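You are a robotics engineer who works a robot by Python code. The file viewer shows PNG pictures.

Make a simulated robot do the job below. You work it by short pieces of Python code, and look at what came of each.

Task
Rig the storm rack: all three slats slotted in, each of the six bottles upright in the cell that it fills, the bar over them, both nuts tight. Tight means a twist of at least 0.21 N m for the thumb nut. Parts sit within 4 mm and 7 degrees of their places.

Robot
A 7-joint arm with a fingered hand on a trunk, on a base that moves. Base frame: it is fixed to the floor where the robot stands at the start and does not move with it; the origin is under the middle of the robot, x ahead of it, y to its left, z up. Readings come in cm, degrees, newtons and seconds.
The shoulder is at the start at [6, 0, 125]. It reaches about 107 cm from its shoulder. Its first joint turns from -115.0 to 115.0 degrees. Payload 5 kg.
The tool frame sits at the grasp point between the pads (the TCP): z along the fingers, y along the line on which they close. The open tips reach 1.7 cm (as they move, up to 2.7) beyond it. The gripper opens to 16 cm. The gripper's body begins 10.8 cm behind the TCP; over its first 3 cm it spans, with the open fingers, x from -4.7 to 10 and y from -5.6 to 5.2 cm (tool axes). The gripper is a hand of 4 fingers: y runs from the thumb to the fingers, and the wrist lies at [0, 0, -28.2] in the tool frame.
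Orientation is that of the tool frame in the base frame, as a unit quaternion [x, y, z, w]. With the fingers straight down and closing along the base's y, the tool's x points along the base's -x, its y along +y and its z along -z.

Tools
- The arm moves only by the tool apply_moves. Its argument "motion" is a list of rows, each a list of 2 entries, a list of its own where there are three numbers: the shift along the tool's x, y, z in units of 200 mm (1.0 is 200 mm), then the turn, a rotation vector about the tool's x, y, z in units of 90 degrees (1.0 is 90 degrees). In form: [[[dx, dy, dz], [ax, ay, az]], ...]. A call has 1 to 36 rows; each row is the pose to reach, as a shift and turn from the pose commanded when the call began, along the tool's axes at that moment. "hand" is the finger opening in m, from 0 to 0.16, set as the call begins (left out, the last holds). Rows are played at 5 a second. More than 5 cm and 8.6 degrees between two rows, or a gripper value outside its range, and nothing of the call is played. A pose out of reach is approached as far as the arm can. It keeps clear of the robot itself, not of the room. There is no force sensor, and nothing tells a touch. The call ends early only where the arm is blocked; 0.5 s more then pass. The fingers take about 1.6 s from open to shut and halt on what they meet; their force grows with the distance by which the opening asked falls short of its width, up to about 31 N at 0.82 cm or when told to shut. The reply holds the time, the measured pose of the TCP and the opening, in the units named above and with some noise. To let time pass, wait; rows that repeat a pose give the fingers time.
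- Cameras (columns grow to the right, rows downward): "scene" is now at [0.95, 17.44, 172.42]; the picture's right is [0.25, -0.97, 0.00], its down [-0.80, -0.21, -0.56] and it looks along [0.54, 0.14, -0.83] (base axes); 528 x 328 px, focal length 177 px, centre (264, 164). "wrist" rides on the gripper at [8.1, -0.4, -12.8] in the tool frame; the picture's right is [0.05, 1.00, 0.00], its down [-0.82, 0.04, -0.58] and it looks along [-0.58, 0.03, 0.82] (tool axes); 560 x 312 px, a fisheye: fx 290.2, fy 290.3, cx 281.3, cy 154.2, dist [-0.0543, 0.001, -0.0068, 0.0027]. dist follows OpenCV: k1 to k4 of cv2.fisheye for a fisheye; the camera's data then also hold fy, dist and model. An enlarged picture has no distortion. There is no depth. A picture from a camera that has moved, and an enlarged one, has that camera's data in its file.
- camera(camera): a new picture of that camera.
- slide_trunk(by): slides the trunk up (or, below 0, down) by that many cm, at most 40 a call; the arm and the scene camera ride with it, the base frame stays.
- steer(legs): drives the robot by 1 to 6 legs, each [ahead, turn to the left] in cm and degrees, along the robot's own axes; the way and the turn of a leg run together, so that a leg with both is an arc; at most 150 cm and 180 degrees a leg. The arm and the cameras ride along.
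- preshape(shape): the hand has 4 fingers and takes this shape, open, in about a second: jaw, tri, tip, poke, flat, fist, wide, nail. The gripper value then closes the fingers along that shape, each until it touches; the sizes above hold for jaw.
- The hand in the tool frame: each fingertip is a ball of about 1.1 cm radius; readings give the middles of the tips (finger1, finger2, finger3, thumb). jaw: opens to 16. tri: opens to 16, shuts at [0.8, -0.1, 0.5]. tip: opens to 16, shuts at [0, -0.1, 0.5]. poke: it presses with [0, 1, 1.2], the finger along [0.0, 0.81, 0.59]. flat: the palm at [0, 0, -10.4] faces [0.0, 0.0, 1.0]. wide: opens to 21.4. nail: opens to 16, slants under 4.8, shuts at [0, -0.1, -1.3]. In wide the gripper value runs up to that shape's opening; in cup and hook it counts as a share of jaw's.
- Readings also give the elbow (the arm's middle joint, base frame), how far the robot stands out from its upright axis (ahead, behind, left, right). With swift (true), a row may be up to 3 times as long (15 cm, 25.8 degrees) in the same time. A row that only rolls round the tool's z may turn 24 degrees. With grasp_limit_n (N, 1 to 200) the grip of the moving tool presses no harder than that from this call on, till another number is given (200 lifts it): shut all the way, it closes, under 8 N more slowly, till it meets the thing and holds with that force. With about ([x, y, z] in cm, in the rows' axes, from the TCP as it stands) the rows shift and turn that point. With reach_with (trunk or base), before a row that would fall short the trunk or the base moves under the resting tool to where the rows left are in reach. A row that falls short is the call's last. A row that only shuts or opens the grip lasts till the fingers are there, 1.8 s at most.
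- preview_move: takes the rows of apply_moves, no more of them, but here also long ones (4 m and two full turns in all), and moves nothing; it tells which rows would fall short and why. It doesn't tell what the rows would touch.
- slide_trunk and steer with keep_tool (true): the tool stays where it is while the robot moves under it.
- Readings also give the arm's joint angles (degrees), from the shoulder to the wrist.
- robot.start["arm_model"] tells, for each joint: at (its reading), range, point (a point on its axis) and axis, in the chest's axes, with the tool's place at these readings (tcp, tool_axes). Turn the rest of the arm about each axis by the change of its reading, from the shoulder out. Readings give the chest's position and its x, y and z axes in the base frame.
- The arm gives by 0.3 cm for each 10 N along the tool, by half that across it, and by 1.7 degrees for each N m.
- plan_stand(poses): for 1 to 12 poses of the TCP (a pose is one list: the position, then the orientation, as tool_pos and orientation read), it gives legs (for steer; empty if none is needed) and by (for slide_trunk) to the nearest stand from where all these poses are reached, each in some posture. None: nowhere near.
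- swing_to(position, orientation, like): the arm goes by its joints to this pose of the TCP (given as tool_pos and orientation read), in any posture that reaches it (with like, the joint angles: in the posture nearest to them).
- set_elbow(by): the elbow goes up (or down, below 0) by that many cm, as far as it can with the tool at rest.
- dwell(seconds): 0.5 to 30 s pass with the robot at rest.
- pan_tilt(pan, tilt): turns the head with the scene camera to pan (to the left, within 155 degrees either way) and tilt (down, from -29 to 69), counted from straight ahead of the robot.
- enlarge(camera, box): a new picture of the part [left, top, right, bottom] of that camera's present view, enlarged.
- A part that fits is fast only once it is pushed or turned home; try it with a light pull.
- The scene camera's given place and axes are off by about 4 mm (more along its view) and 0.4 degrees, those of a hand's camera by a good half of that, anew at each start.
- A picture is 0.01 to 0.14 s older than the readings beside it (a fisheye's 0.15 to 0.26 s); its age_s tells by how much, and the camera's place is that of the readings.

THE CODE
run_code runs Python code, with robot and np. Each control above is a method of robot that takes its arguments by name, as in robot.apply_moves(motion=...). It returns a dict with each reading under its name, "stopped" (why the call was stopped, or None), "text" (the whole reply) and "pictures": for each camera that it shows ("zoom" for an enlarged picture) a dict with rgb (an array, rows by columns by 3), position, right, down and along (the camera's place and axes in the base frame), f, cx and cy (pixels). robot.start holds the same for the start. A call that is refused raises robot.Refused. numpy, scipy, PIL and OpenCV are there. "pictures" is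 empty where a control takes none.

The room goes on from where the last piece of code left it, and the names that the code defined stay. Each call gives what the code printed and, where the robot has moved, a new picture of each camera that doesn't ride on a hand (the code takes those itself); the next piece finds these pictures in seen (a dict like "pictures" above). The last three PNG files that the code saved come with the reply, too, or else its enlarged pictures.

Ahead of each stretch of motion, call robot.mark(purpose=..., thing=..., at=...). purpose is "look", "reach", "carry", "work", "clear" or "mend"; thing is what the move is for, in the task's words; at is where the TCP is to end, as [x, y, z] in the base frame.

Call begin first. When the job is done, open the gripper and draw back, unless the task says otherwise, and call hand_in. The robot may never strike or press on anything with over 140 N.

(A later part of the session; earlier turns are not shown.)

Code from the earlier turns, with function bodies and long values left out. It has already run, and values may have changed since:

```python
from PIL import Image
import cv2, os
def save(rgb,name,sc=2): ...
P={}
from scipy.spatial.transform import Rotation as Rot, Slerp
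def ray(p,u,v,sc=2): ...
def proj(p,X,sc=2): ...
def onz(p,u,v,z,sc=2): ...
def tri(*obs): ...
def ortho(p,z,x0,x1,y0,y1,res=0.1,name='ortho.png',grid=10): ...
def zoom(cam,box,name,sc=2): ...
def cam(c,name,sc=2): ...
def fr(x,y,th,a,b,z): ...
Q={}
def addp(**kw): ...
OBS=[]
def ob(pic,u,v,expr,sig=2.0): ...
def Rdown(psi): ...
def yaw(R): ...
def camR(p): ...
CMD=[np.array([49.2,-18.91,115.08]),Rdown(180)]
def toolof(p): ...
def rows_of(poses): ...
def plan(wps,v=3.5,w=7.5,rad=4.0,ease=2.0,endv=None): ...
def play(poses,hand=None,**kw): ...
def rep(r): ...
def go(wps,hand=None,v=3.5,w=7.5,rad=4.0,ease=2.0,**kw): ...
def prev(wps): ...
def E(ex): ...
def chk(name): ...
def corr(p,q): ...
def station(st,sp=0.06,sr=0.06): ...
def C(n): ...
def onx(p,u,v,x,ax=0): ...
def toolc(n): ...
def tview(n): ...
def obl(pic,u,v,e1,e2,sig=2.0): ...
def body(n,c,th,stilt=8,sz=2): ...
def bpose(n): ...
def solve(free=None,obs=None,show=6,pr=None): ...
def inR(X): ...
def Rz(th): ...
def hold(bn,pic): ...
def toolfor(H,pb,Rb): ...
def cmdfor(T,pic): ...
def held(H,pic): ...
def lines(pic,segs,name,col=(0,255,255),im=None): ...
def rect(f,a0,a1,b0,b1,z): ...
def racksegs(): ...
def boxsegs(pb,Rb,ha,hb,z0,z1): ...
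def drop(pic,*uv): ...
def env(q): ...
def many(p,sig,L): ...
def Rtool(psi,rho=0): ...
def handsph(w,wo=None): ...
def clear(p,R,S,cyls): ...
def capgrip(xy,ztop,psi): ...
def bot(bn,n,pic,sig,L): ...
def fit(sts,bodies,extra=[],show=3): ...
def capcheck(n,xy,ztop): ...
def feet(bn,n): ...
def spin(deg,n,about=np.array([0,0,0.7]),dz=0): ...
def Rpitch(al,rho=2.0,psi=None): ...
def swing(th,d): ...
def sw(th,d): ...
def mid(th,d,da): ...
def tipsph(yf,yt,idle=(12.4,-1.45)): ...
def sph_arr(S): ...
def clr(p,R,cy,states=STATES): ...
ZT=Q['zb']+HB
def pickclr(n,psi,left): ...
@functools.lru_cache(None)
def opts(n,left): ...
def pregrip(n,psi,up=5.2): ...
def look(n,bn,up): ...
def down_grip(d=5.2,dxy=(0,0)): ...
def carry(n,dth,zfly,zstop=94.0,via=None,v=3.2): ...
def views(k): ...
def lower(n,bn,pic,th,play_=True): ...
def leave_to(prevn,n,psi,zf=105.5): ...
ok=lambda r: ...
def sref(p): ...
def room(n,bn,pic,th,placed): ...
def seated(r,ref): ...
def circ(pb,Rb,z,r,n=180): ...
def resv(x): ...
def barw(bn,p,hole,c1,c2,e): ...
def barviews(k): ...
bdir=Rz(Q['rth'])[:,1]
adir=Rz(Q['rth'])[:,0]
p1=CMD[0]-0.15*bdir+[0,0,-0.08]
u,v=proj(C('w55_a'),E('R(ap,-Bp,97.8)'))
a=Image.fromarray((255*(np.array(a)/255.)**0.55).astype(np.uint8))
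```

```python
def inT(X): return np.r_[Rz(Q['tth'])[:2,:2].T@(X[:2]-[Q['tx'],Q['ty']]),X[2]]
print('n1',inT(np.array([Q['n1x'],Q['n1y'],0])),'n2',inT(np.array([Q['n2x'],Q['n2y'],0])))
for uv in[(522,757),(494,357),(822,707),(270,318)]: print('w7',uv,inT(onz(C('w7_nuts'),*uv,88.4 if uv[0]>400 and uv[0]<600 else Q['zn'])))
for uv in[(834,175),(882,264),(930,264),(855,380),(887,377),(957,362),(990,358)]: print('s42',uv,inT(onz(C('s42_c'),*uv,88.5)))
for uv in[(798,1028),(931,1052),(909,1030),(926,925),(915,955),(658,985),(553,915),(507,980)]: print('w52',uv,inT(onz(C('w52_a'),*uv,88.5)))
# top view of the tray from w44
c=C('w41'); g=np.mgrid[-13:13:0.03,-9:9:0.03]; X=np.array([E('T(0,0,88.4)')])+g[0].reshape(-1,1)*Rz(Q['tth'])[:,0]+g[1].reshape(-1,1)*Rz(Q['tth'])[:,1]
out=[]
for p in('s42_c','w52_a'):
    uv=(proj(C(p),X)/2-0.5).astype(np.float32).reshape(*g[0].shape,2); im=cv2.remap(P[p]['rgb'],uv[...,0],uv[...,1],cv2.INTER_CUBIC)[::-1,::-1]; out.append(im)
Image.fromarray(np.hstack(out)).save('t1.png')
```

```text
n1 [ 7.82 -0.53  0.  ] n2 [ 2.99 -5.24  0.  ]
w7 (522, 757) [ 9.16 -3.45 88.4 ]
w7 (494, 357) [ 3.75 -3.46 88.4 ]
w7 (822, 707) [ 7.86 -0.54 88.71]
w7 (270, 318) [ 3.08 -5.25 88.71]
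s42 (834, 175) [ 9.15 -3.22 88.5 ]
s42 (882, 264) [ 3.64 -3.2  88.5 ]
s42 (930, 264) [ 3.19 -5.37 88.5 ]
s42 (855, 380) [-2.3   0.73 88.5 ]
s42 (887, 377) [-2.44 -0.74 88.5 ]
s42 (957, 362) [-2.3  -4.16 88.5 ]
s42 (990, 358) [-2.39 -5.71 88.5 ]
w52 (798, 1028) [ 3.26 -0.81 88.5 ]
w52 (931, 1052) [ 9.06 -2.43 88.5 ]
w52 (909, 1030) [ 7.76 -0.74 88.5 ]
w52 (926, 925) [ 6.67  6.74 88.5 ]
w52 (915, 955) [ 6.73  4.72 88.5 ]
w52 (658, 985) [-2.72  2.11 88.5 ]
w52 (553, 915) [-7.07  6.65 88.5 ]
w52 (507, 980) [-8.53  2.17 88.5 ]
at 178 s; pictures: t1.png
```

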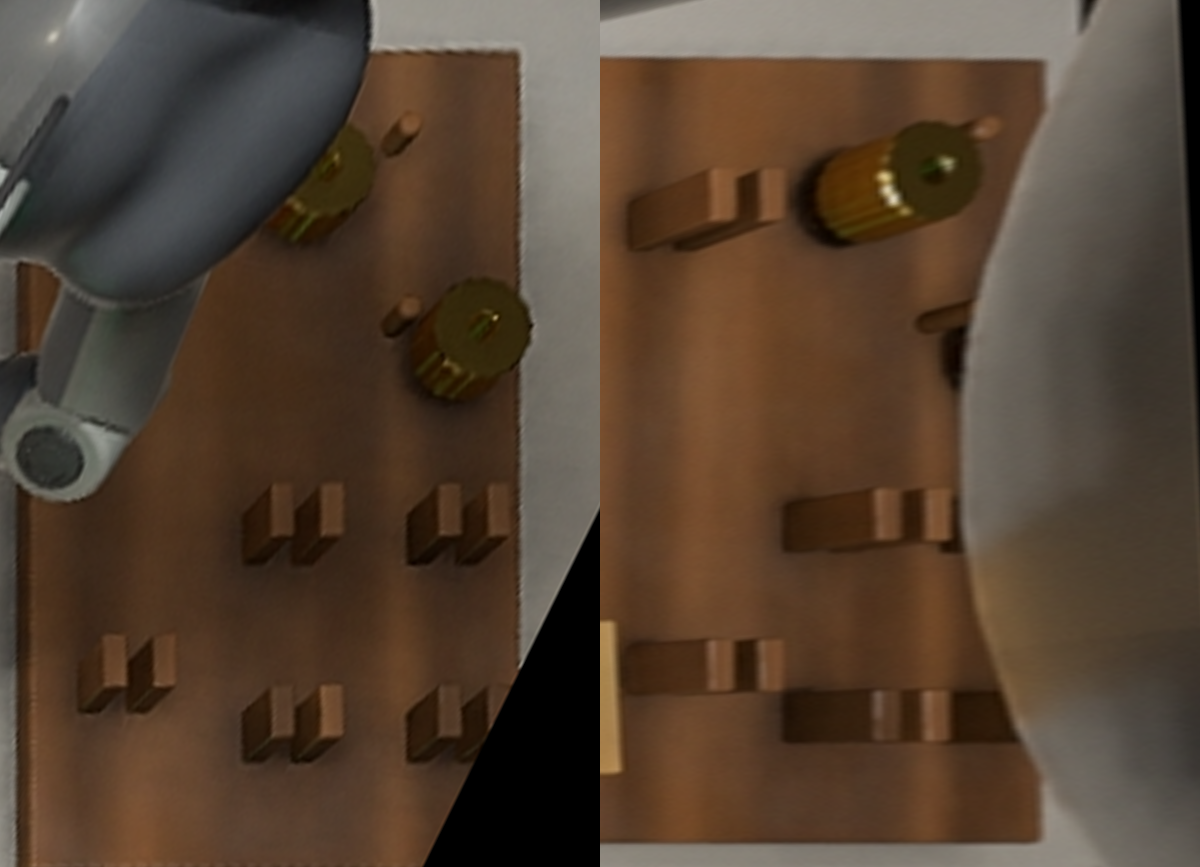

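```python
robot.mark(purpose='clear',thing='bar',at=(CMD[0]+[0,0,7]).round(1).tolist())
play([(CMD[0],CMD[1])],hand=3.0)
p0=CMD[0].copy(); R0=CMD[1].copy(); R1=Rdown(114)
pn=np.array([Q['n1x'],Q['n1y'],0])-R1@[0,-0.2,0]
robot.mark(purpose='reach',thing='thumb nut',at=[round(pn[0],1),round(pn[1],1),87.3])
ps=plan([(p0+[0,0,4.6],R0),(np.r_[p0[:2],104],R0),(np.r_[pn[:2],101],R1),(np.r_[pn[:2],91.5],R1)],v=[1.8,2.6,4.2,2.4],w=5,rad=[0,3.0,6],ease=2.5); print(len(ps))
print([inR(p).round(1).tolist() for p,R in ps[:10]])
r=play(ps,hand=4.0)
cam('wrist','w56'); zoom('wrist',[190,20,370,200],'w56_a'); zoom('scene',[222,135,298,202],'s56_rack'); station('w56',0.1,0.1); station('s56',0.05,0.04); chk('w56')
```

```text
t 179.6 stopped None tcp [45.11, 28.84, 95.63] cmd [45.08 28.92 95.63] yaw 118.0 rot err [ 0.35  0.02 -0.09] width 3.2
  tips [[2.94, 12.45, -1.52], [0.04, 2.57, -1.2], [-2.99, 12.4, -1.41], [0.0, -3.03, -1.41]] q [-34.0, 33.1, 0.6, 116.5, -2.3, 33.2, -7.3] chest [0.14, 0.09, 125.36]
21
[[-0.9, -2.1, 95.9], [-0.9, -2.1, 96.8], [-0.9, -2.1, 98.3], [-0.9, -2.1, 100.1], [-0.9, -2.2, 102.6], [0.2, -5.1, 103.8], [1.7, -9.0, 103.5], [3.2, -12.9, 103.2], [4.7, -16.8, 103.0], [6.2, -20.7, 102.7]]
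t 184.3 stopped None tcp [79.59, -1.39, 91.31] cmd [79.57 -1.39 91.5 ] yaw 114.1 rot err [ 0.1  -0.06 -0.08] width 4.0
  tips [[2.94, 12.45, -1.52], [0.02, 3.07, -1.21], [-3.09, 12.3, -1.36], [-0.01, -3.33, -1.35]] q [-1.3, 69.2, -5.7, 50.6, -13.5, 71.2, -47.6] chest [0.16, 0.08, 125.35]
tool from cam [79.6  -1.43 91.34] minus cmd [ 0.03 -0.03 -0.16] rot [ 0.11 -0.08 -0.25]
at 184 s; pictures: scene, w56.png, w56_a.png, s56_rack.png
```

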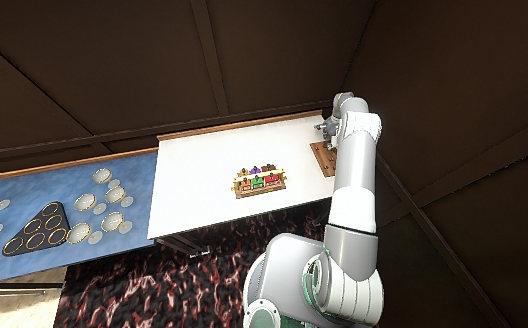

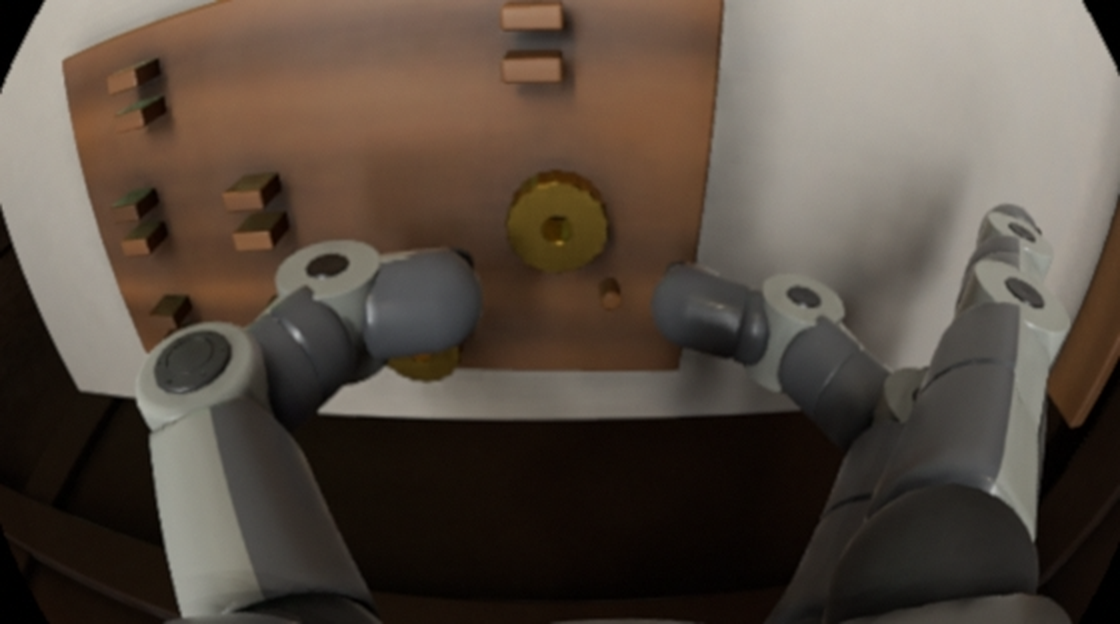

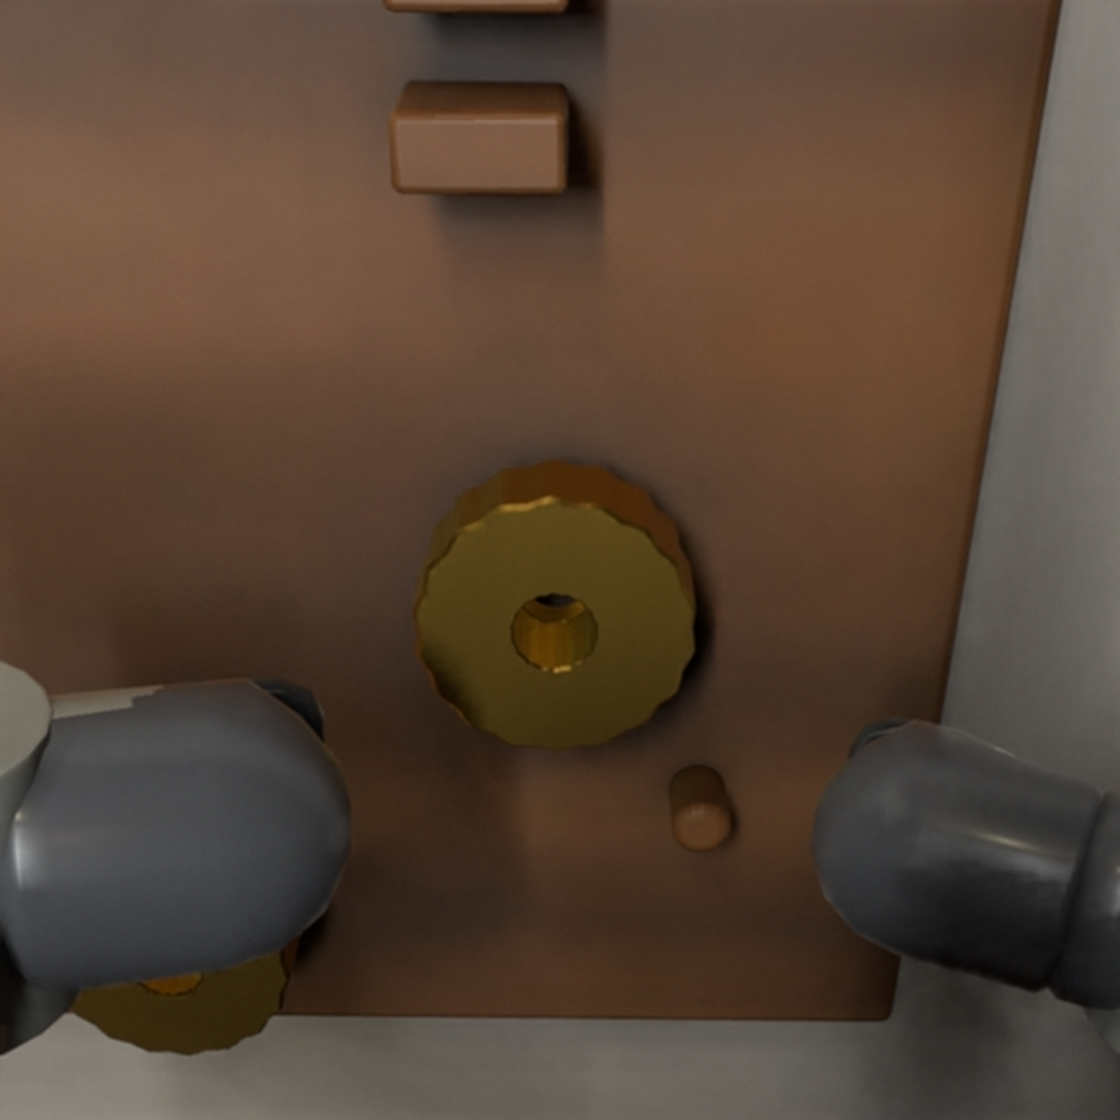

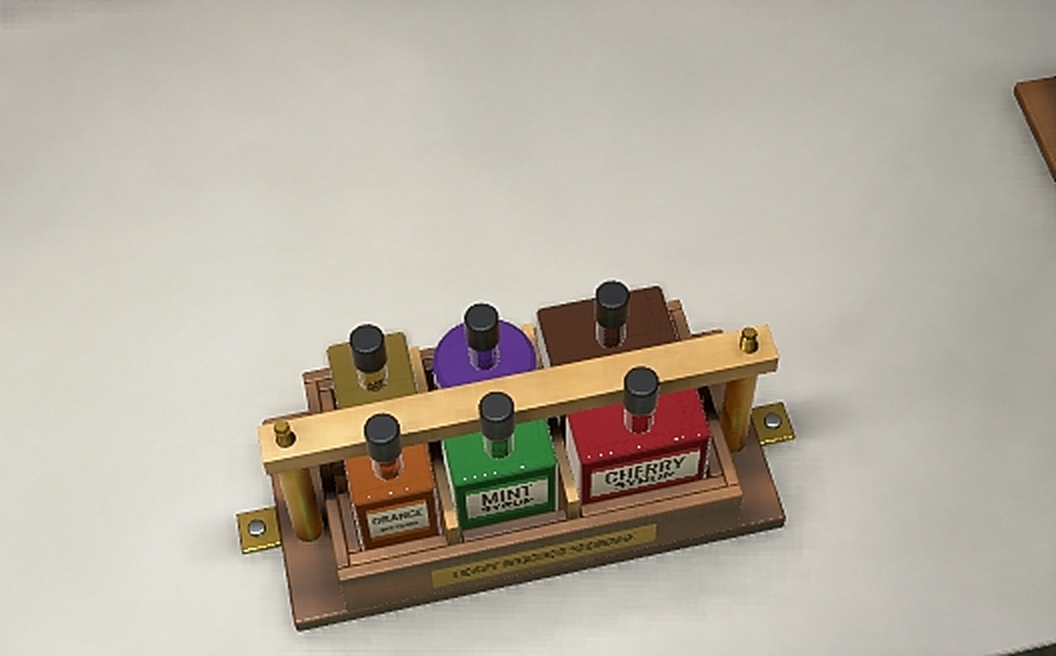

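```python
many('w56_a',2,[(889,1020,'T(TA,-TB,ztr)')])
ob('w56_a',555,633,'V(n1x,n1y,zn)',1.5)
for uv in[(945,720),(1058,3)]: obl('w56_a',*uv,'T(TA,-TB,ztr)','T(TA,TB,ztr)',2)
obl('w56_a',300,1016,'T(-TA,-TB,ztr)','T(TA,-TB,ztr)',2)
print([o[:3]+(o[5],) for o in OBS if 'n1x' in o[5]])
fit(['w56'],[])
c=C('w56_a'); pt,Rt=toolc('w56')
for uv in[(555,633),(415,622),(696,632),(552,496),(555,750),(511,632),(599,634)]:
    X=onz(c,*uv,Q['zn']); print(uv,X,Rt.T@(X-pt))
for z in(87.18,87.4,87.6,87.8): print(z,Rt.T@(onz(c,556,460,z)-pt),Rt.T@(onz(C('w7_nuts'),826,512,z)-pt),Rt.T@(onz(C('w7_nuts'),822,596,Q['zn'])-pt))
zoom('wrist',[245,75,315,145],'w56_n'); station('w56')
```

```text
[('s0_tray', 465, 176, 'V(n1x,n1y,zn)'), ('w0_tray', 597, 861, 'V(n1x,n1y,zn)'), ('w2_s', 180, 958, 'V(n1x,n1y,zn)'), ('w11_nuts', 895, 753, 'V(n1x,n1y,zn)'), ('w56_a', 555, 633, 'V(n1x,n1y,zn)')]
w56_dx=-0.02±0.05, w56_ex=-0.05±0.10, w56_dy=0.02±0.05, w56_ey=0.01±0.10, w56_dz=-0.10±0.08, w56_ez=-0.06±0.09
rms 3.4484431580288977
w56_a (555, 633) V(n1x,n1y,zn) [ 9.75 -1.79]
w56_a (945, 720) (T(TA,-TB,ztr),T(TA,TB,ztr)) [6.86 0.  ]
w56_a (889, 1020) T(TA,-TB,ztr) [-1.54  3.44]
(555, 633) [79.31 -1.54 88.71] [-0.   -0.29  2.53]
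(415, 622) [77.91 -2.11 88.71] [ 0.06 -1.8   2.54]
(696, 632) [80.65 -0.84 88.71] [0.09 1.23 2.53]
(552, 496) [78.58 -0.16 88.71] [ 1.56 -0.39  2.53]
(555, 750) [79.97 -2.87 88.71] [-1.48 -0.22  2.54]
(511, 632) [78.88 -1.75 88.71] [-0.01 -0.76  2.53]
(599, 634) [79.73 -1.34 88.71] [0.01 0.19 2.53]
87.18 [ 1.35 -0.35  4.06] [-0.06 -1.11  4.07] [-0.08 -1.69  2.54]
87.4 [ 1.43 -0.35  3.84] [-0.06 -1.35  3.85] [-0.08 -1.69  2.54]
87.6 [ 1.51 -0.35  3.64] [-0.07 -1.57  3.65] [-0.08 -1.69  2.54]
87.8 [ 1.59 -0.35  3.44] [-0.08 -1.79  3.45] [-0.08 -1.69  2.54]
at 184 s; pictures: w56_n.png
```

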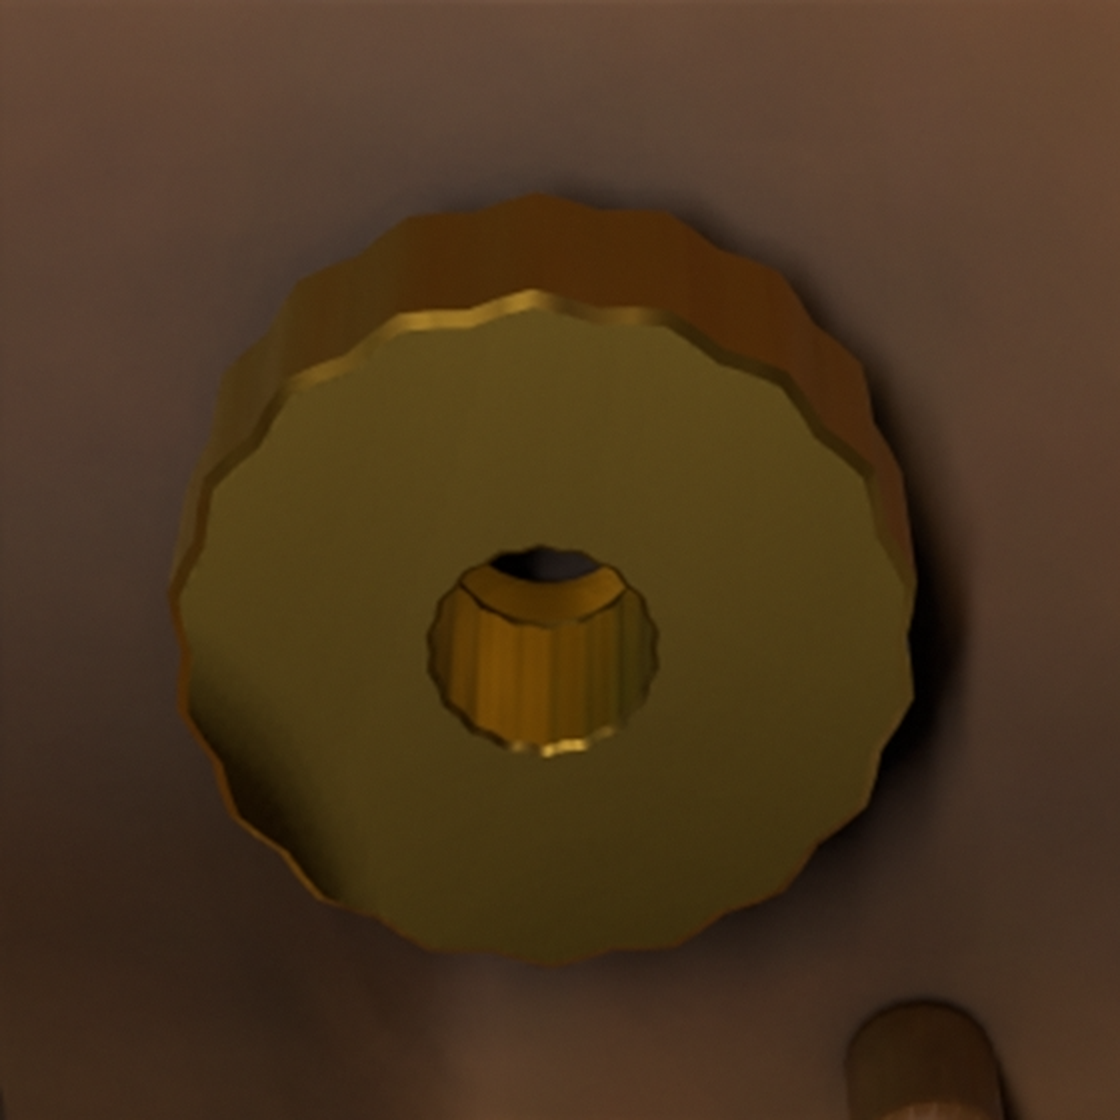

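```python
p=CMD[0]+CMD[1]@[0.03,-0.13,0]; p[2]=87.33
r=go([(p+[0,0,1.8],CMD[1]),(p,CMD[1])],v=[1.2,0.7],rad=[0.5],ease=2)
r=play([(p,CMD[1])],hand=0,grasp_limit_n=10)
cam('wrist','w57'); zoom('wrist',[215,85,345,215],'w57_a'); station('w57',0.1,0.1); chk('w57')
```

```text
t 186.1 stopped None tcp [79.33, -1.47, 87.14] cmd [79.44 -1.42 87.33] yaw 114.1 rot err [ 0.1  -0.06 -0.08] width 3.97
  tips [[2.94, 12.45, -1.52], [0.02, 3.07, -1.21], [-3.09, 12.3, -1.36], [-0.01, -3.33, -1.35]] q [-1.1, 73.0, -5.3, 49.3, -12.6, 68.0, -46.4] chest [0.16, 0.08, 125.35]
t 187.6 stopped None tcp [79.32, -1.47, 87.09] cmd [79.44 -1.42 87.33] yaw 114.1 rot err [ 0.1  -0.06 -0.08] width 2.46
  tips [[3.04, 10.99, -0.47], [0.06, 2.07, -1.24], [-3.09, 11.03, -0.31], [-0.04, -2.72, -1.49]] q [-1.1, 73.0, -5.3, 49.4, -12.6, 67.9, -46.4] chest [0.17, 0.09, 125.35]
tool from cam [79.57 -1.28 87.2 ] minus cmd [ 0.13  0.14 -0.13] rot [ 0.03 -0.07 -0.2 ]
at 188 s; pictures: scene, w57.png, w57_a.png
```

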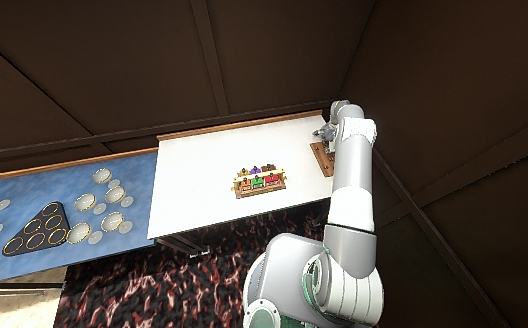

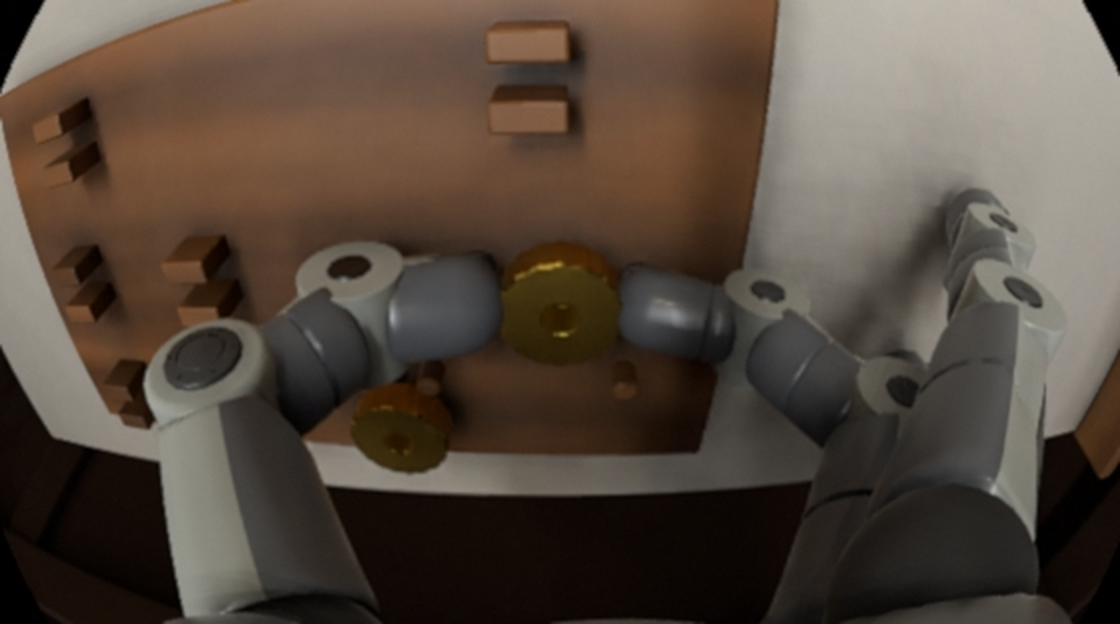

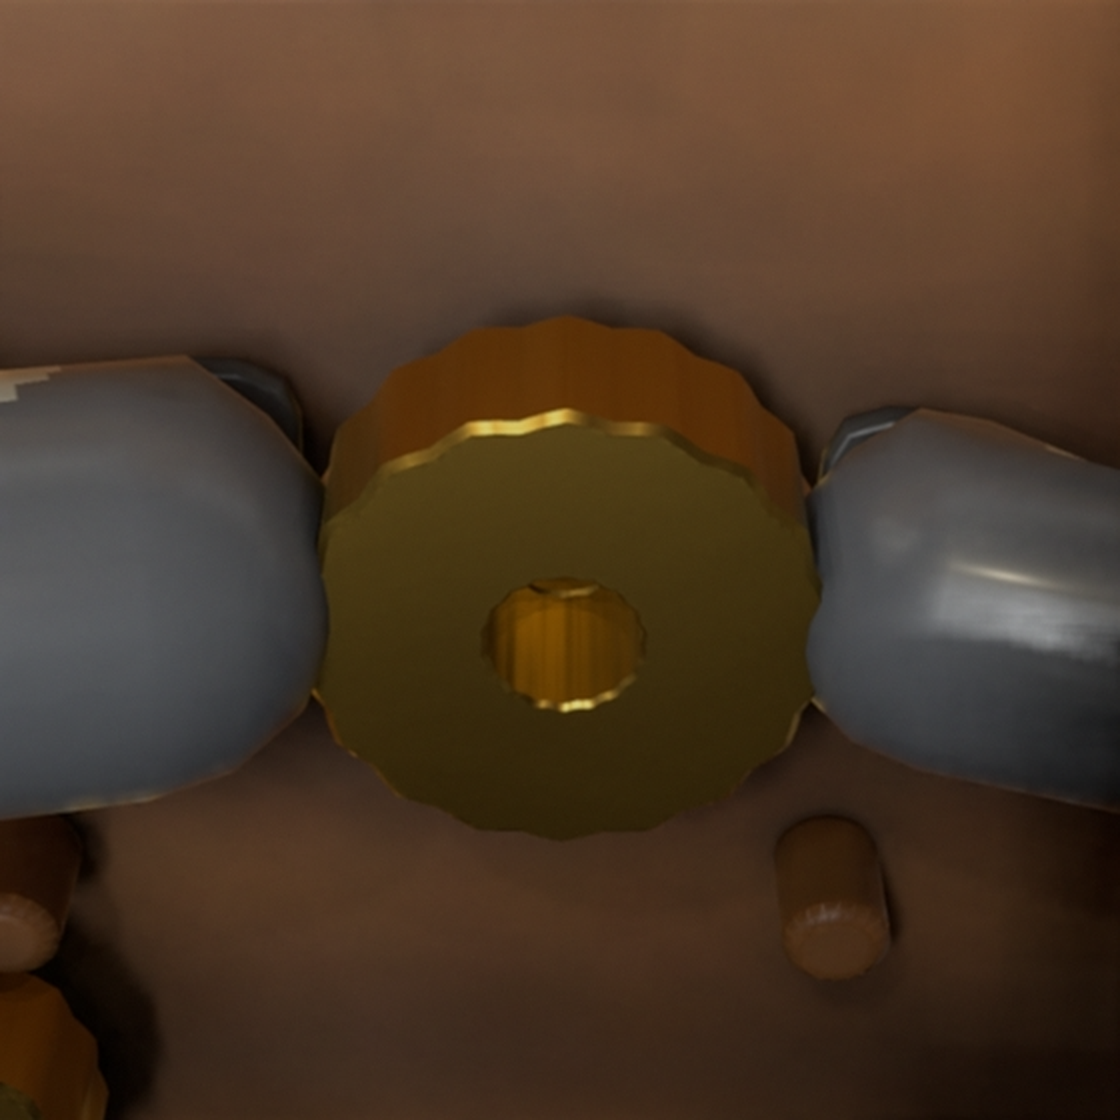

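```python
for p,L in(('w57',[('tDIP',348,267,1.45),('tPIP',203,358,1.65),('fDIP',767,292,1.25),('fPIP',901,389,1.35),('iDIP',1003,223,4.25),('iPIP',1022,294,4.35)]),('w44',[('tDIP',408,260,1.45),('tPIP',257,342,1.65),('fDIP',748,272,1.25),('fPIP',860,379,1.35),('iDIP',1024,230,4.25),('iPIP',1024,294,4.35)]),('w52',[('iDIP',952,199,4.25),('iPIP',997,279,4.35)])):
    t=tview(p)
    for nm,u,v,x in L: print(p,nm,onx(t,u,v,x))
t=tview('w57'); print('nut',onz(t,560,319,-1.5), onz(tview('w57_a'),564,644,-1.5),onz(tview('w57_a'),565,409,-1.5),onz(tview('w57_a'),563,839,-1.5))
```

```text
w57 tDIP [ 1.45 -4.97 -2.28]
w57 tPIP [ 1.65 -6.86 -5.9 ]
w57 fDIP [ 1.25  4.45 -2.28]
w57 fPIP [ 1.35  6.46 -5.68]
w57 iDIP [ 4.25  9.84 -3.39]
w57 iPIP [ 4.35  7.42 -6.72]
w44 tDIP [ 1.45 -3.64 -1.92]
w44 tPIP [ 1.65 -5.87 -5.32]
w44 fDIP [ 1.25  4.21 -1.44]
w44 fPIP [ 1.35  5.56 -5.37]
w44 iDIP [ 4.25 10.57 -3.55]
w44 iPIP [ 4.35  7.49 -6.71]
w52 iDIP [ 4.25  8.68 -2.5 ]
w52 iPIP [ 4.35  7.03 -6.3 ]
nut [-0.29 -0.18 -1.5 ] [-0.32 -0.16 -1.5 ] [ 1.26 -0.23 -1.5 ] [-1.81 -0.1  -1.5 ]
at 188 s; pictures: none, as the robot has not moved
```

```python
_k=np.arange(120)+0.5; SPH=np.stack([np.sqrt(1-(1-2*_k/120)**2)*np.cos(2.39996*_k),np.sqrt(1-(1-2*_k/120)**2)*np.sin(2.39996*_k),1-2*_k/120],1)
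def capsule(a,b,r0,r1,n=6): return np.vstack([np.array(a)*(1-f)+np.array(b)*f+SPH*(r0*(1-f)+r1*f) for f in np.linspace(0,1,n)])
def cylx(c,r,h): a=np.linspace(0,2*np.pi,24,endpoint=False); return np.vstack([np.array(c)+np.stack([0*a+x,r*np.cos(a),r*np.sin(a)],1) for x in np.linspace(-h,h,5)])
def digit(t,d,p,r,h): return np.vstack([capsule(t,d,r,r),capsule(d,p,r,r+.1),cylx(d,r+.05,h),cylx(p,r+.25,h+.15)])
def handpts(shape,op,idle=True):
    """op: extra opening each side beyond the grip on the nut"""
    if shape=='nail': A=[digit((0,-2.72-op,-1.42),(0,-5.0-op,-2.1),(0,-6.9-op*.6,-5.7),1.3,1.45),digit((0,2.1+op,-1.2),(0,4.45+op,-2.1),(0,6.5+op*.6,-5.6),1.1,1.25)]
    else: A=[digit((0,-2.65-op,0.38),(0,-3.6-op,-1.85),(0,-5.8-op*.6,-5.3),1.3,1.45),digit((0,2.3+op,0.58),(0,4.05+op,-1.4),(0,5.5+op*.6,-5.3),1.1,1.25)]
    I=[]
    for x in(3,-3):
        I+=[digit((x,12.4,-1.45),(x,10.5,-3.5),(x,7.5,-6.7),1.1,1.25),digit((x,11,-0.4),(x,9.8,-3.0),(x,7.4,-6.6),1.1,1.25)]
        if op==0: I+=[digit((x,9.5,0.5),(x,8.7,-2.2),(x,7.0,-6.2),1.1,1.25)]
    return np.vstack(A),np.vstack(I)
CAPS={'or':(-2.99,7.15),'gr':(-3.07,1.5),'ch':(-3.27,-5.77),'va':(2.22,7.04),'vi':(2.16,1.2),'co':(1.98,-5.65)}
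RR=Rz(Q['rth']); R0_=np.array([Q['rx'],Q['ry'],0])
def dists(X):
    Y=(X-R0_)@RR; dc=99
    for a,b in CAPS.values():
        dr=np.hypot(Y[:,0]-a,Y[:,1]-b)-0.87; dz=Y[:,2]-ZT; d=np.where((dr<0)&(dz<0),np.maximum(dr,dz),np.hypot(np.maximum(dr,0),np.maximum(dz,0))); dc=min(dc,d.min())
    def box(c,h): q=np.abs(Y-c)-h; return (np.linalg.norm(np.maximum(q,0),axis=1)+np.minimum(q.max(1),0)).min()
    return dc,min(box([-1.07,0,96.5],[1.1,13.2,0.67]),box([0,0,91],[4.9,9.3,4.45]))
STUD={'R':E('R(-1.08,-11.92,0)'),'L':E('R(-1.09,11.9,0)')}
def table(post,shape,op,z,psis):
    A,I=handpts(shape,op)
    for psi in psis:
        R=Rdown(psi); p=STUD[post]+[0,0,z]-R@[0,-0.17,0]
        print('%4d'%psi,'pinch cap %.2f bar %.2f'%dists(p+A@R.T),'| idle cap %.2f bar %.2f'%dists(p+I@R.T))
print('R nail closed z98.0'); table('R','nail',0,98.0,range(175,50,-8))
print('L nail closed z98.0'); table('L','nail',0,98.0,range(175,60,-8))
```

```text
R nail closed z98.0
 175 pinch cap 0.42 bar 0.95 | idle cap -0.42 bar 0.55
 167 pinch cap 0.37 bar 0.98 | idle cap 0.27 bar 0.96
 159 pinch cap 0.79 bar 1.03 | idle cap 0.60 bar 0.96
 151 pinch cap 1.49 bar 1.10 | idle cap 0.96 bar 1.02
 143 pinch cap 2.25 bar 1.15 | idle cap 1.50 bar 1.46
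 135 pinch cap 2.97 bar 1.21 | idle cap 2.26 bar 2.05
 127 pinch cap 3.58 bar 1.25 | idle cap 3.16 bar 2.63
 119 pinch cap 4.05 bar 1.26 | idle cap 4.12 bar 3.08
 111 pinch cap 3.57 bar 1.25 | idle cap 5.08 bar 3.47
 103 pinch cap 3.06 bar 1.21 | idle cap 5.88 bar 4.02
  95 pinch cap 2.50 bar 1.16 | idle cap 6.62 bar 4.74
  87 pinch cap 1.84 bar 1.11 | idle cap 7.36 bar 5.56
  79 pinch cap 1.10 bar 1.05 | idle cap 8.09 bar 6.43
  71 pinch cap 0.29 bar 1.03 | idle cap 8.82 bar 6.86
  63 pinch cap -0.28 bar 0.99 | idle cap 9.52 bar 6.84
  55 pinch cap -0.17 bar 0.96 | idle cap 10.19 bar 6.83
L nail closed z98.0
 175 pinch cap -0.57 bar 0.99 | idle cap 8.47 bar 6.81
 167 pinch cap -0.65 bar 1.03 | idle cap 7.83 bar 6.86
 159 pinch cap 0.01 bar 1.07 | idle cap 7.19 bar 6.65
 151 pinch cap 0.62 bar 1.10 | idle cap 6.54 bar 5.78
 143 pinch cap 1.17 bar 1.15 | idle cap 5.90 bar 4.94
 135 pinch cap 1.69 bar 1.21 | idle cap 5.28 bar 4.19
 127 pinch cap 2.21 bar 1.24 | idle cap 4.51 bar 3.60
 119 pinch cap 2.58 bar 1.25 | idle cap 3.74 bar 3.18
 111 pinch cap 2.31 bar 1.24 | idle cap 3.05 bar 2.75
 103 pinch cap 1.73 bar 1.21 | idle cap 2.48 bar 2.22
  95 pinch cap 1.07 bar 1.16 | idle cap 1.98 bar 1.60
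  87 pinch cap 0.36 bar 1.10 | idle cap 1.60 bar 1.10
  79 pinch cap -0.27 bar 1.05 | idle cap 1.18 bar 0.96
  71 pinch cap -0.27 bar 0.98 | idle cap -0.09 bar 0.96
  63 pinch cap -0.27 bar 0.96 | idle cap -0.81 bar 0.94
at 188 s; pictures: none, as the robot has not moved
```

```python
NUT=np.array([-0.2,-0.17,-1.62])
R1=Rdown(158); g=STUD['R']+[0,0,99.5]-R1@[NUT[0],NUT[1],0]-[0.03,0.0,0]
robot.mark(purpose='carry',thing='thumb nut',at=[round(g[0],1),round(g[1],1),98.2])
p0=CMD[0].copy(); R0=CMD[1].copy(); Rm=Slerp([0,1],Rot.from_matrix([R0,R1]))
ps=plan([(p0+[0,0,2.4],R0),(p0+[0,0,9],Rm(0.1).as_matrix()),(np.r_[g[:2]+0.3*(p0-g)[:2],104],Rm(0.8).as_matrix()),(np.r_[g[:2],103.5],R1),(g,R1)],v=[0.8,2.6,4,3,1.3],w=6,rad=[0,4,5,3],ease=2.5); print(len(ps))
A,I=handpts('nail',0); print([round(min(*dists(p+A@R.T),*dists(p+I@R.T)),1) for p,R in ps])
r=play(ps+[ps[-1]])
def nutviews(k,post):
    cam('wrist','w%d'%k); zoom('wrist',[215,75,345,205],'w%d_a'%k); cam('scene','s%d'%k)
    u,v=proj(C('s52'),STUD[post]+[0,0,98])/2; zoom('scene',[u-16,v-10,u+16,v+10],'s%d_%s'%(k,post))
    station('w%d'%k,0.1,0.1); station('s%d'%k,0.05,0.04); chk('w%d'%k)
nutviews(58,'R')
```

```text
21
[np.float64(30.6), np.float64(30.5), np.float64(30.5), np.float64(30.5), np.float64(30.6), np.float64(30.8), np.float64(30.1), np.float64(27.4), np.float64(24.2), np.float64(21.0), np.float64(17.9), np.float64(14.0), np.float64(10.7), np.float64(8.4), np.float64(6.0), np.float64(3.8), np.float64(2.4), np.float64(1.7), np.float64(1.4), np.float64(1.2), np.float64(1.1)]
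t 192.5 stopped None tcp [49.24, 20.26, 99.29] cmd [49.34 20.43 99.5 ] yaw 158.0 rot err [0.   0.   0.01] width 2.34
  tips [[3.02, 9.43, 0.48], [0.06, 2.07, -1.24], [-3.06, 9.73, 0.42], [-0.02, -2.57, -1.42]] q [-20.6, 28.9, 5.3, 116.3, -15.0, 40.5, -49.4] chest [0.01, 0.06, 125.49]
tool from cam [49.31 20.45 99.26] minus cmd [-0.03  0.02 -0.24] rot [ 0.06 -0.04  0.06]
at 192 s; pictures: scene, w58_a.png, s58.png, s58_R.png
```

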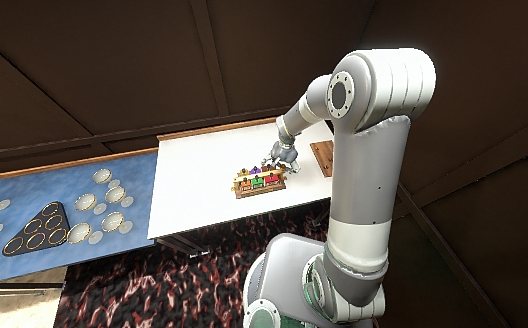

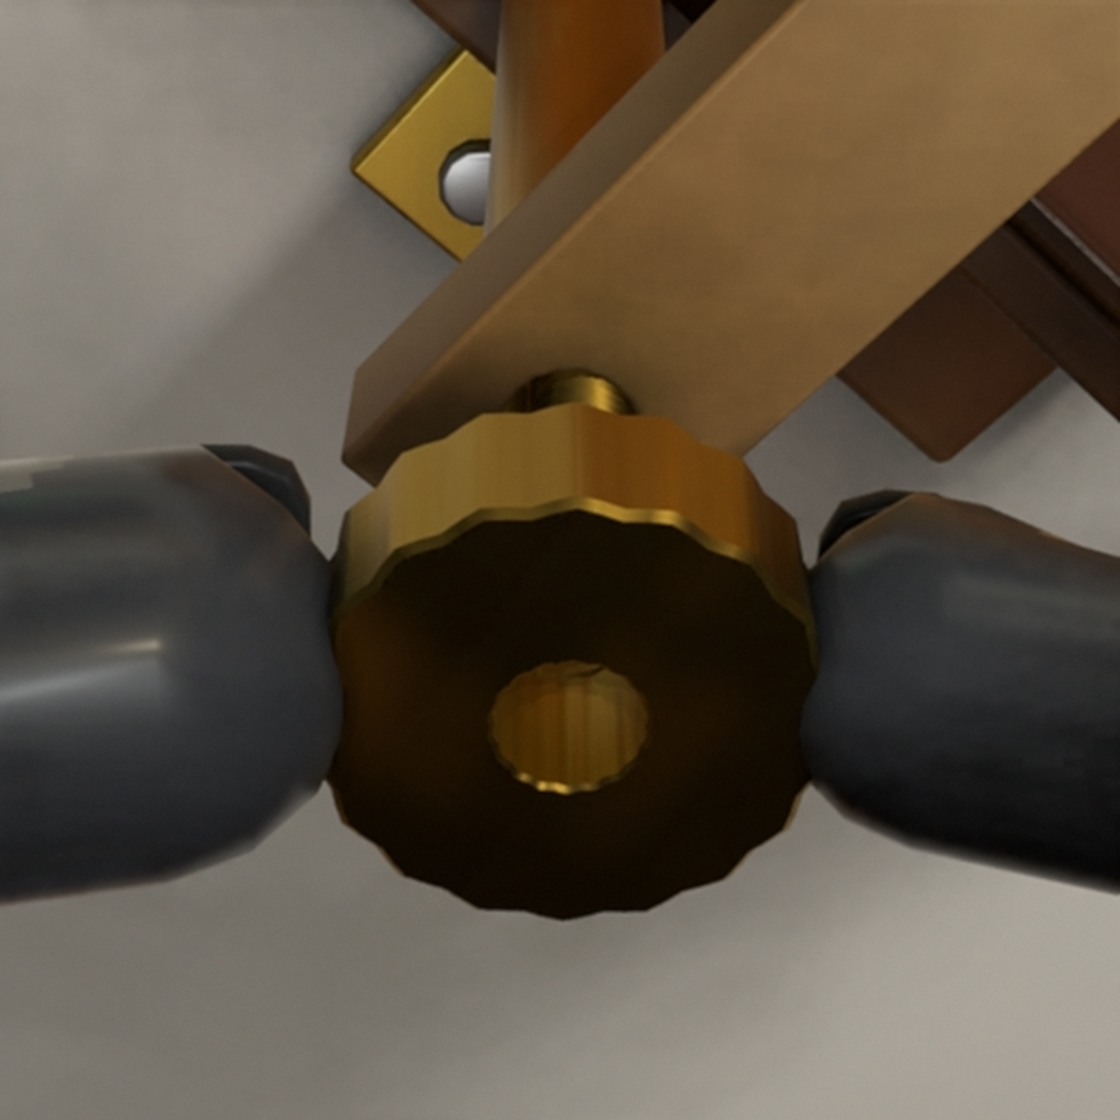

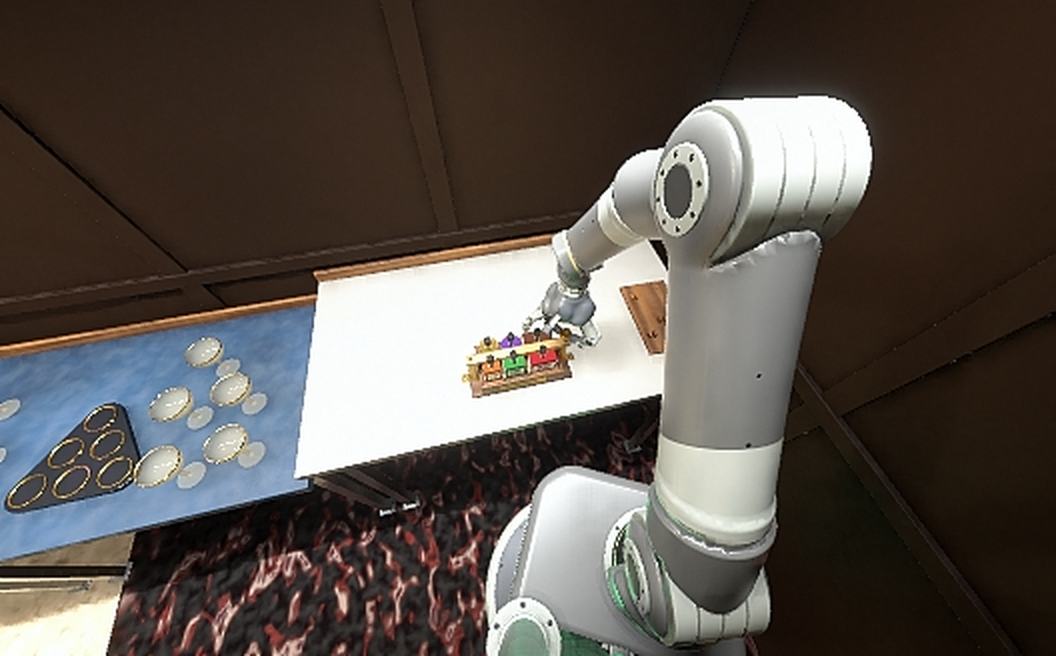

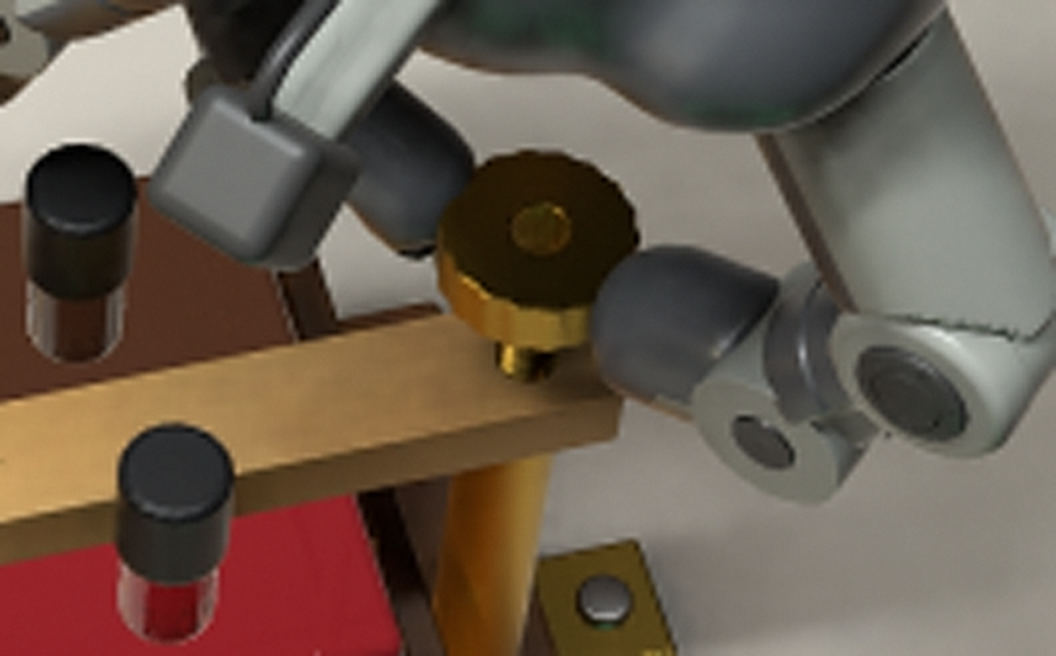

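View /workdir/runs/start0/w58.png

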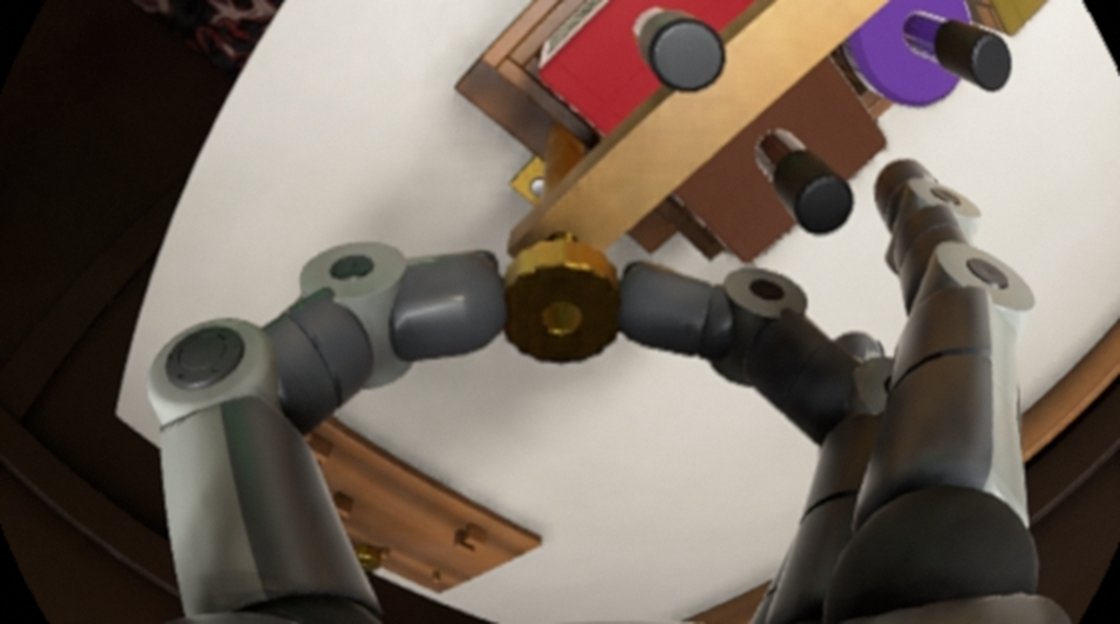

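```python
body('YS',E('R(-1.1,0,97.16)'),27.85,stilt=0.3,sz=0.08)
many('s55_L',3,[(536,354,'YS(0,barH,0)'),(442,315,'YS(barW,barL,0)'),(463,431,'YS(-barW,barL,0)'),(475,473,'YS(-barW,barL,zt-zbar)'),(524,316,'R(ap,Bp,zp)'),(441,643,'R(0,Bs,zsc)')])
many('s55_R',3,[(530,350,'YS(0,-barH,0)'),(589,282,'YS(barW,-barL,0)'),(628,390,'YS(-barW,-barL,0)'),(619,436,'YS(-barW,-barL,zt-zbar)'),(531,312,'R(ap,-Bp,zp)'),(608,599,'R(0,-Bs,zsc)')])
station('w55'); many('w55_t',4,[(310,719,'YS(-barW,-barL,0)'),(763,718,'YS(barW,-barL,0)'),(551,553,'YS(0,-barH,0)'),(564,800,'R(ap,-Bp,zp)')])
obl('w55_t',317,3,'YS(-barW,-12,0)','YS(-barW,-6,0)',4); obl('w55_t',835,3,'YS(barW,-12,0)','YS(barW,-6,0)',4)
fit(['w55','s55'],['YS']); print(inR(E('YS(0,barH,0)')),inR(E('YS(0,-barH,0)')))
def nutobs(bn,p,hole,top,bot_,low):
    ob(p,*hole,bn+'(0,0,0)',1.5); ob(p,*top,bn+'(1.52,0,-0.03)',2.5); ob(p,*bot_,bn+'(-1.52,0,-0.03)',2.5); ob(p,*low,bn+'(1.52,0,-1.03)',3)
body('N1',STUD['R']+[0,0,100.9],157,stilt=2)
nutobs('N1','w58_a',(568,727),(576,497),(563,920),(578,403))
many('w58_a',2,[(342,460,'YS(-barW,-barL,0)'),(356,372,'YS(-barW,-barL,zt-zbar)'),(941,463,'R(A0,-B0,zb)'),(480,184,'R(0,-Bs,zsc)')])
for u,v,s in[(803,3,-1),(420,385,-1),(1117,122,1),(746,455,1)]: obl('w58_a',u,v,'YS(%d*barW,-12,0)'%s,'YS(%d*barW,-6,0)'%s,2)
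many('w58',1.2,[(687,53,'R(-3.27,-5.77,99.55)'),(825,204,'R(1.98,-5.65,99.55)'),(455,88,'R(-A0,-B0,zb)')])
many('s58_R',3,[(541,228,'N1(0,0,0)'),(604,600,'R(0,-Bs,zsc)'),(617,437,'YS(-barW,-barL,zt-zbar)'),(175,473,'R(-3.27,-5.77,99.55)'),(81,189,'R(1.98,-5.65,99.55)')])
fit(['w58','s58'],['N1'],show=6)
H=hold('N1','w58'); print('hold',H[0],'top',inR(E('N1(0,0,0)')),'bottom',inR(E('N1(0,0,-1.5)')),'tool-cmd',toolc('w58')[0]-CMD[0])
```

```text
w55_dx=0.02±0.05, w55_ex=0.01±0.10, w55_dy=0.04±0.07, w55_ey=-0.01±0.10, w55_dz=-0.06±0.06, w55_ez=-0.01±0.09, s55_dx=0.04±0.05, s55_ex=0.01±0.03, s55_dy=0.02±0.04, s55_ey=-0.01±0.03, s55_dz=-0.04±0.05, s55_ez=-0.01±0.04, YSx=43.89±0.03, YSy=30.65±0.03, YSz=97.28±0.05, YSth=27.96±0.14, YSpi=0.07±0.29, YSro=0.06±0.23
rms 0.9375944558484242
s55_R (530, 350) YS(0,-barH,0) [-2.7   3.28]
s55_L (442, 315) YS(barW,barL,0) [ 3.52 -1.99]
s55_L (524, 316) R(ap,Bp,zp) [-1.57 -3.68]
[-1.17 11.84 97.29] [ -1.13 -11.94  97.26]
w58_dx=-0.02±0.05, w58_ex=0.12±0.10, w58_dy=-0.16±0.03, w58_ey=-0.25±0.12, w58_dz=-0.15±0.05, w58_ez=-0.03±0.09, s58_dx=0.01±0.04, s58_ex=-0.01±0.03, s58_dy=-0.03±0.04, s58_ey=-0.00±0.03, s58_dz=-0.01±0.05, s58_ez=-0.01±0.04, N1x=49.34±0.07, N1y=20.15±0.03, N1z=100.93±0.10, N1th=159.18±0.39, N1pi=-1.45±0.84, N1ro=-0.65±1.02
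rms 2.098781605580326
w58 (687, 53) R(-3.27,-5.77,99.55) [-0.94  5.21]
w58 (825, 204) R(1.98,-5.65,99.55) [-1.79  4.58]
w58_a (941, 463) R(A0,-B0,zb) [5.49 4.46]
w58_a (803, 3) (YS(-1*barW,-12,0),YS(-1*barW,-6,0)) [5.46 0.  ]
s58_R (617, 437) YS(-barW,-barL,zt-zbar) [-6.84  1.8 ]
w58 (455, 88) R(-A0,-B0,zb) [-2.42 -0.81]
hold [-0.06 -0.14 -1.79] top [ -1.23 -11.88 100.93] bottom [ -1.25 -11.84  99.43] tool-cmd [ 0.   -0.11 -0.35]
at 192 s; pictures: none, as the robot has not moved
```

```python
p=CMD[0]+0.09*adir-0.01*bdir
r=play([(p+[0,0,-dz],CMD[1]) for dz in(0.15,0.5,0.85,1.15,1.35,1.45,1.45)])
nutviews(59,'R')
```

```text
t 194.1 stopped None tcp [49.48, 20.46, 97.88] cmd [49.43 20.46 98.05] yaw 158.0 rot err [0.   0.   0.01] width 2.33
  tips [[3.02, 9.43, 0.48], [-0.06, 2.0, -1.26], [-2.93, 9.47, 0.4], [-0.01, -2.74, -1.31]] q [-20.9, 30.6, 5.1, 116.2, -14.8, 38.7, -48.5] chest [-0.02, 0.03, 125.49]
tool from cam [49.35 20.57 98.01] minus cmd [-0.08  0.11 -0.04] rot [ 0.07 -0.23  0.02]
at 194 s; pictures: scene, w59_a.png, s59.png, s59_R.png
```

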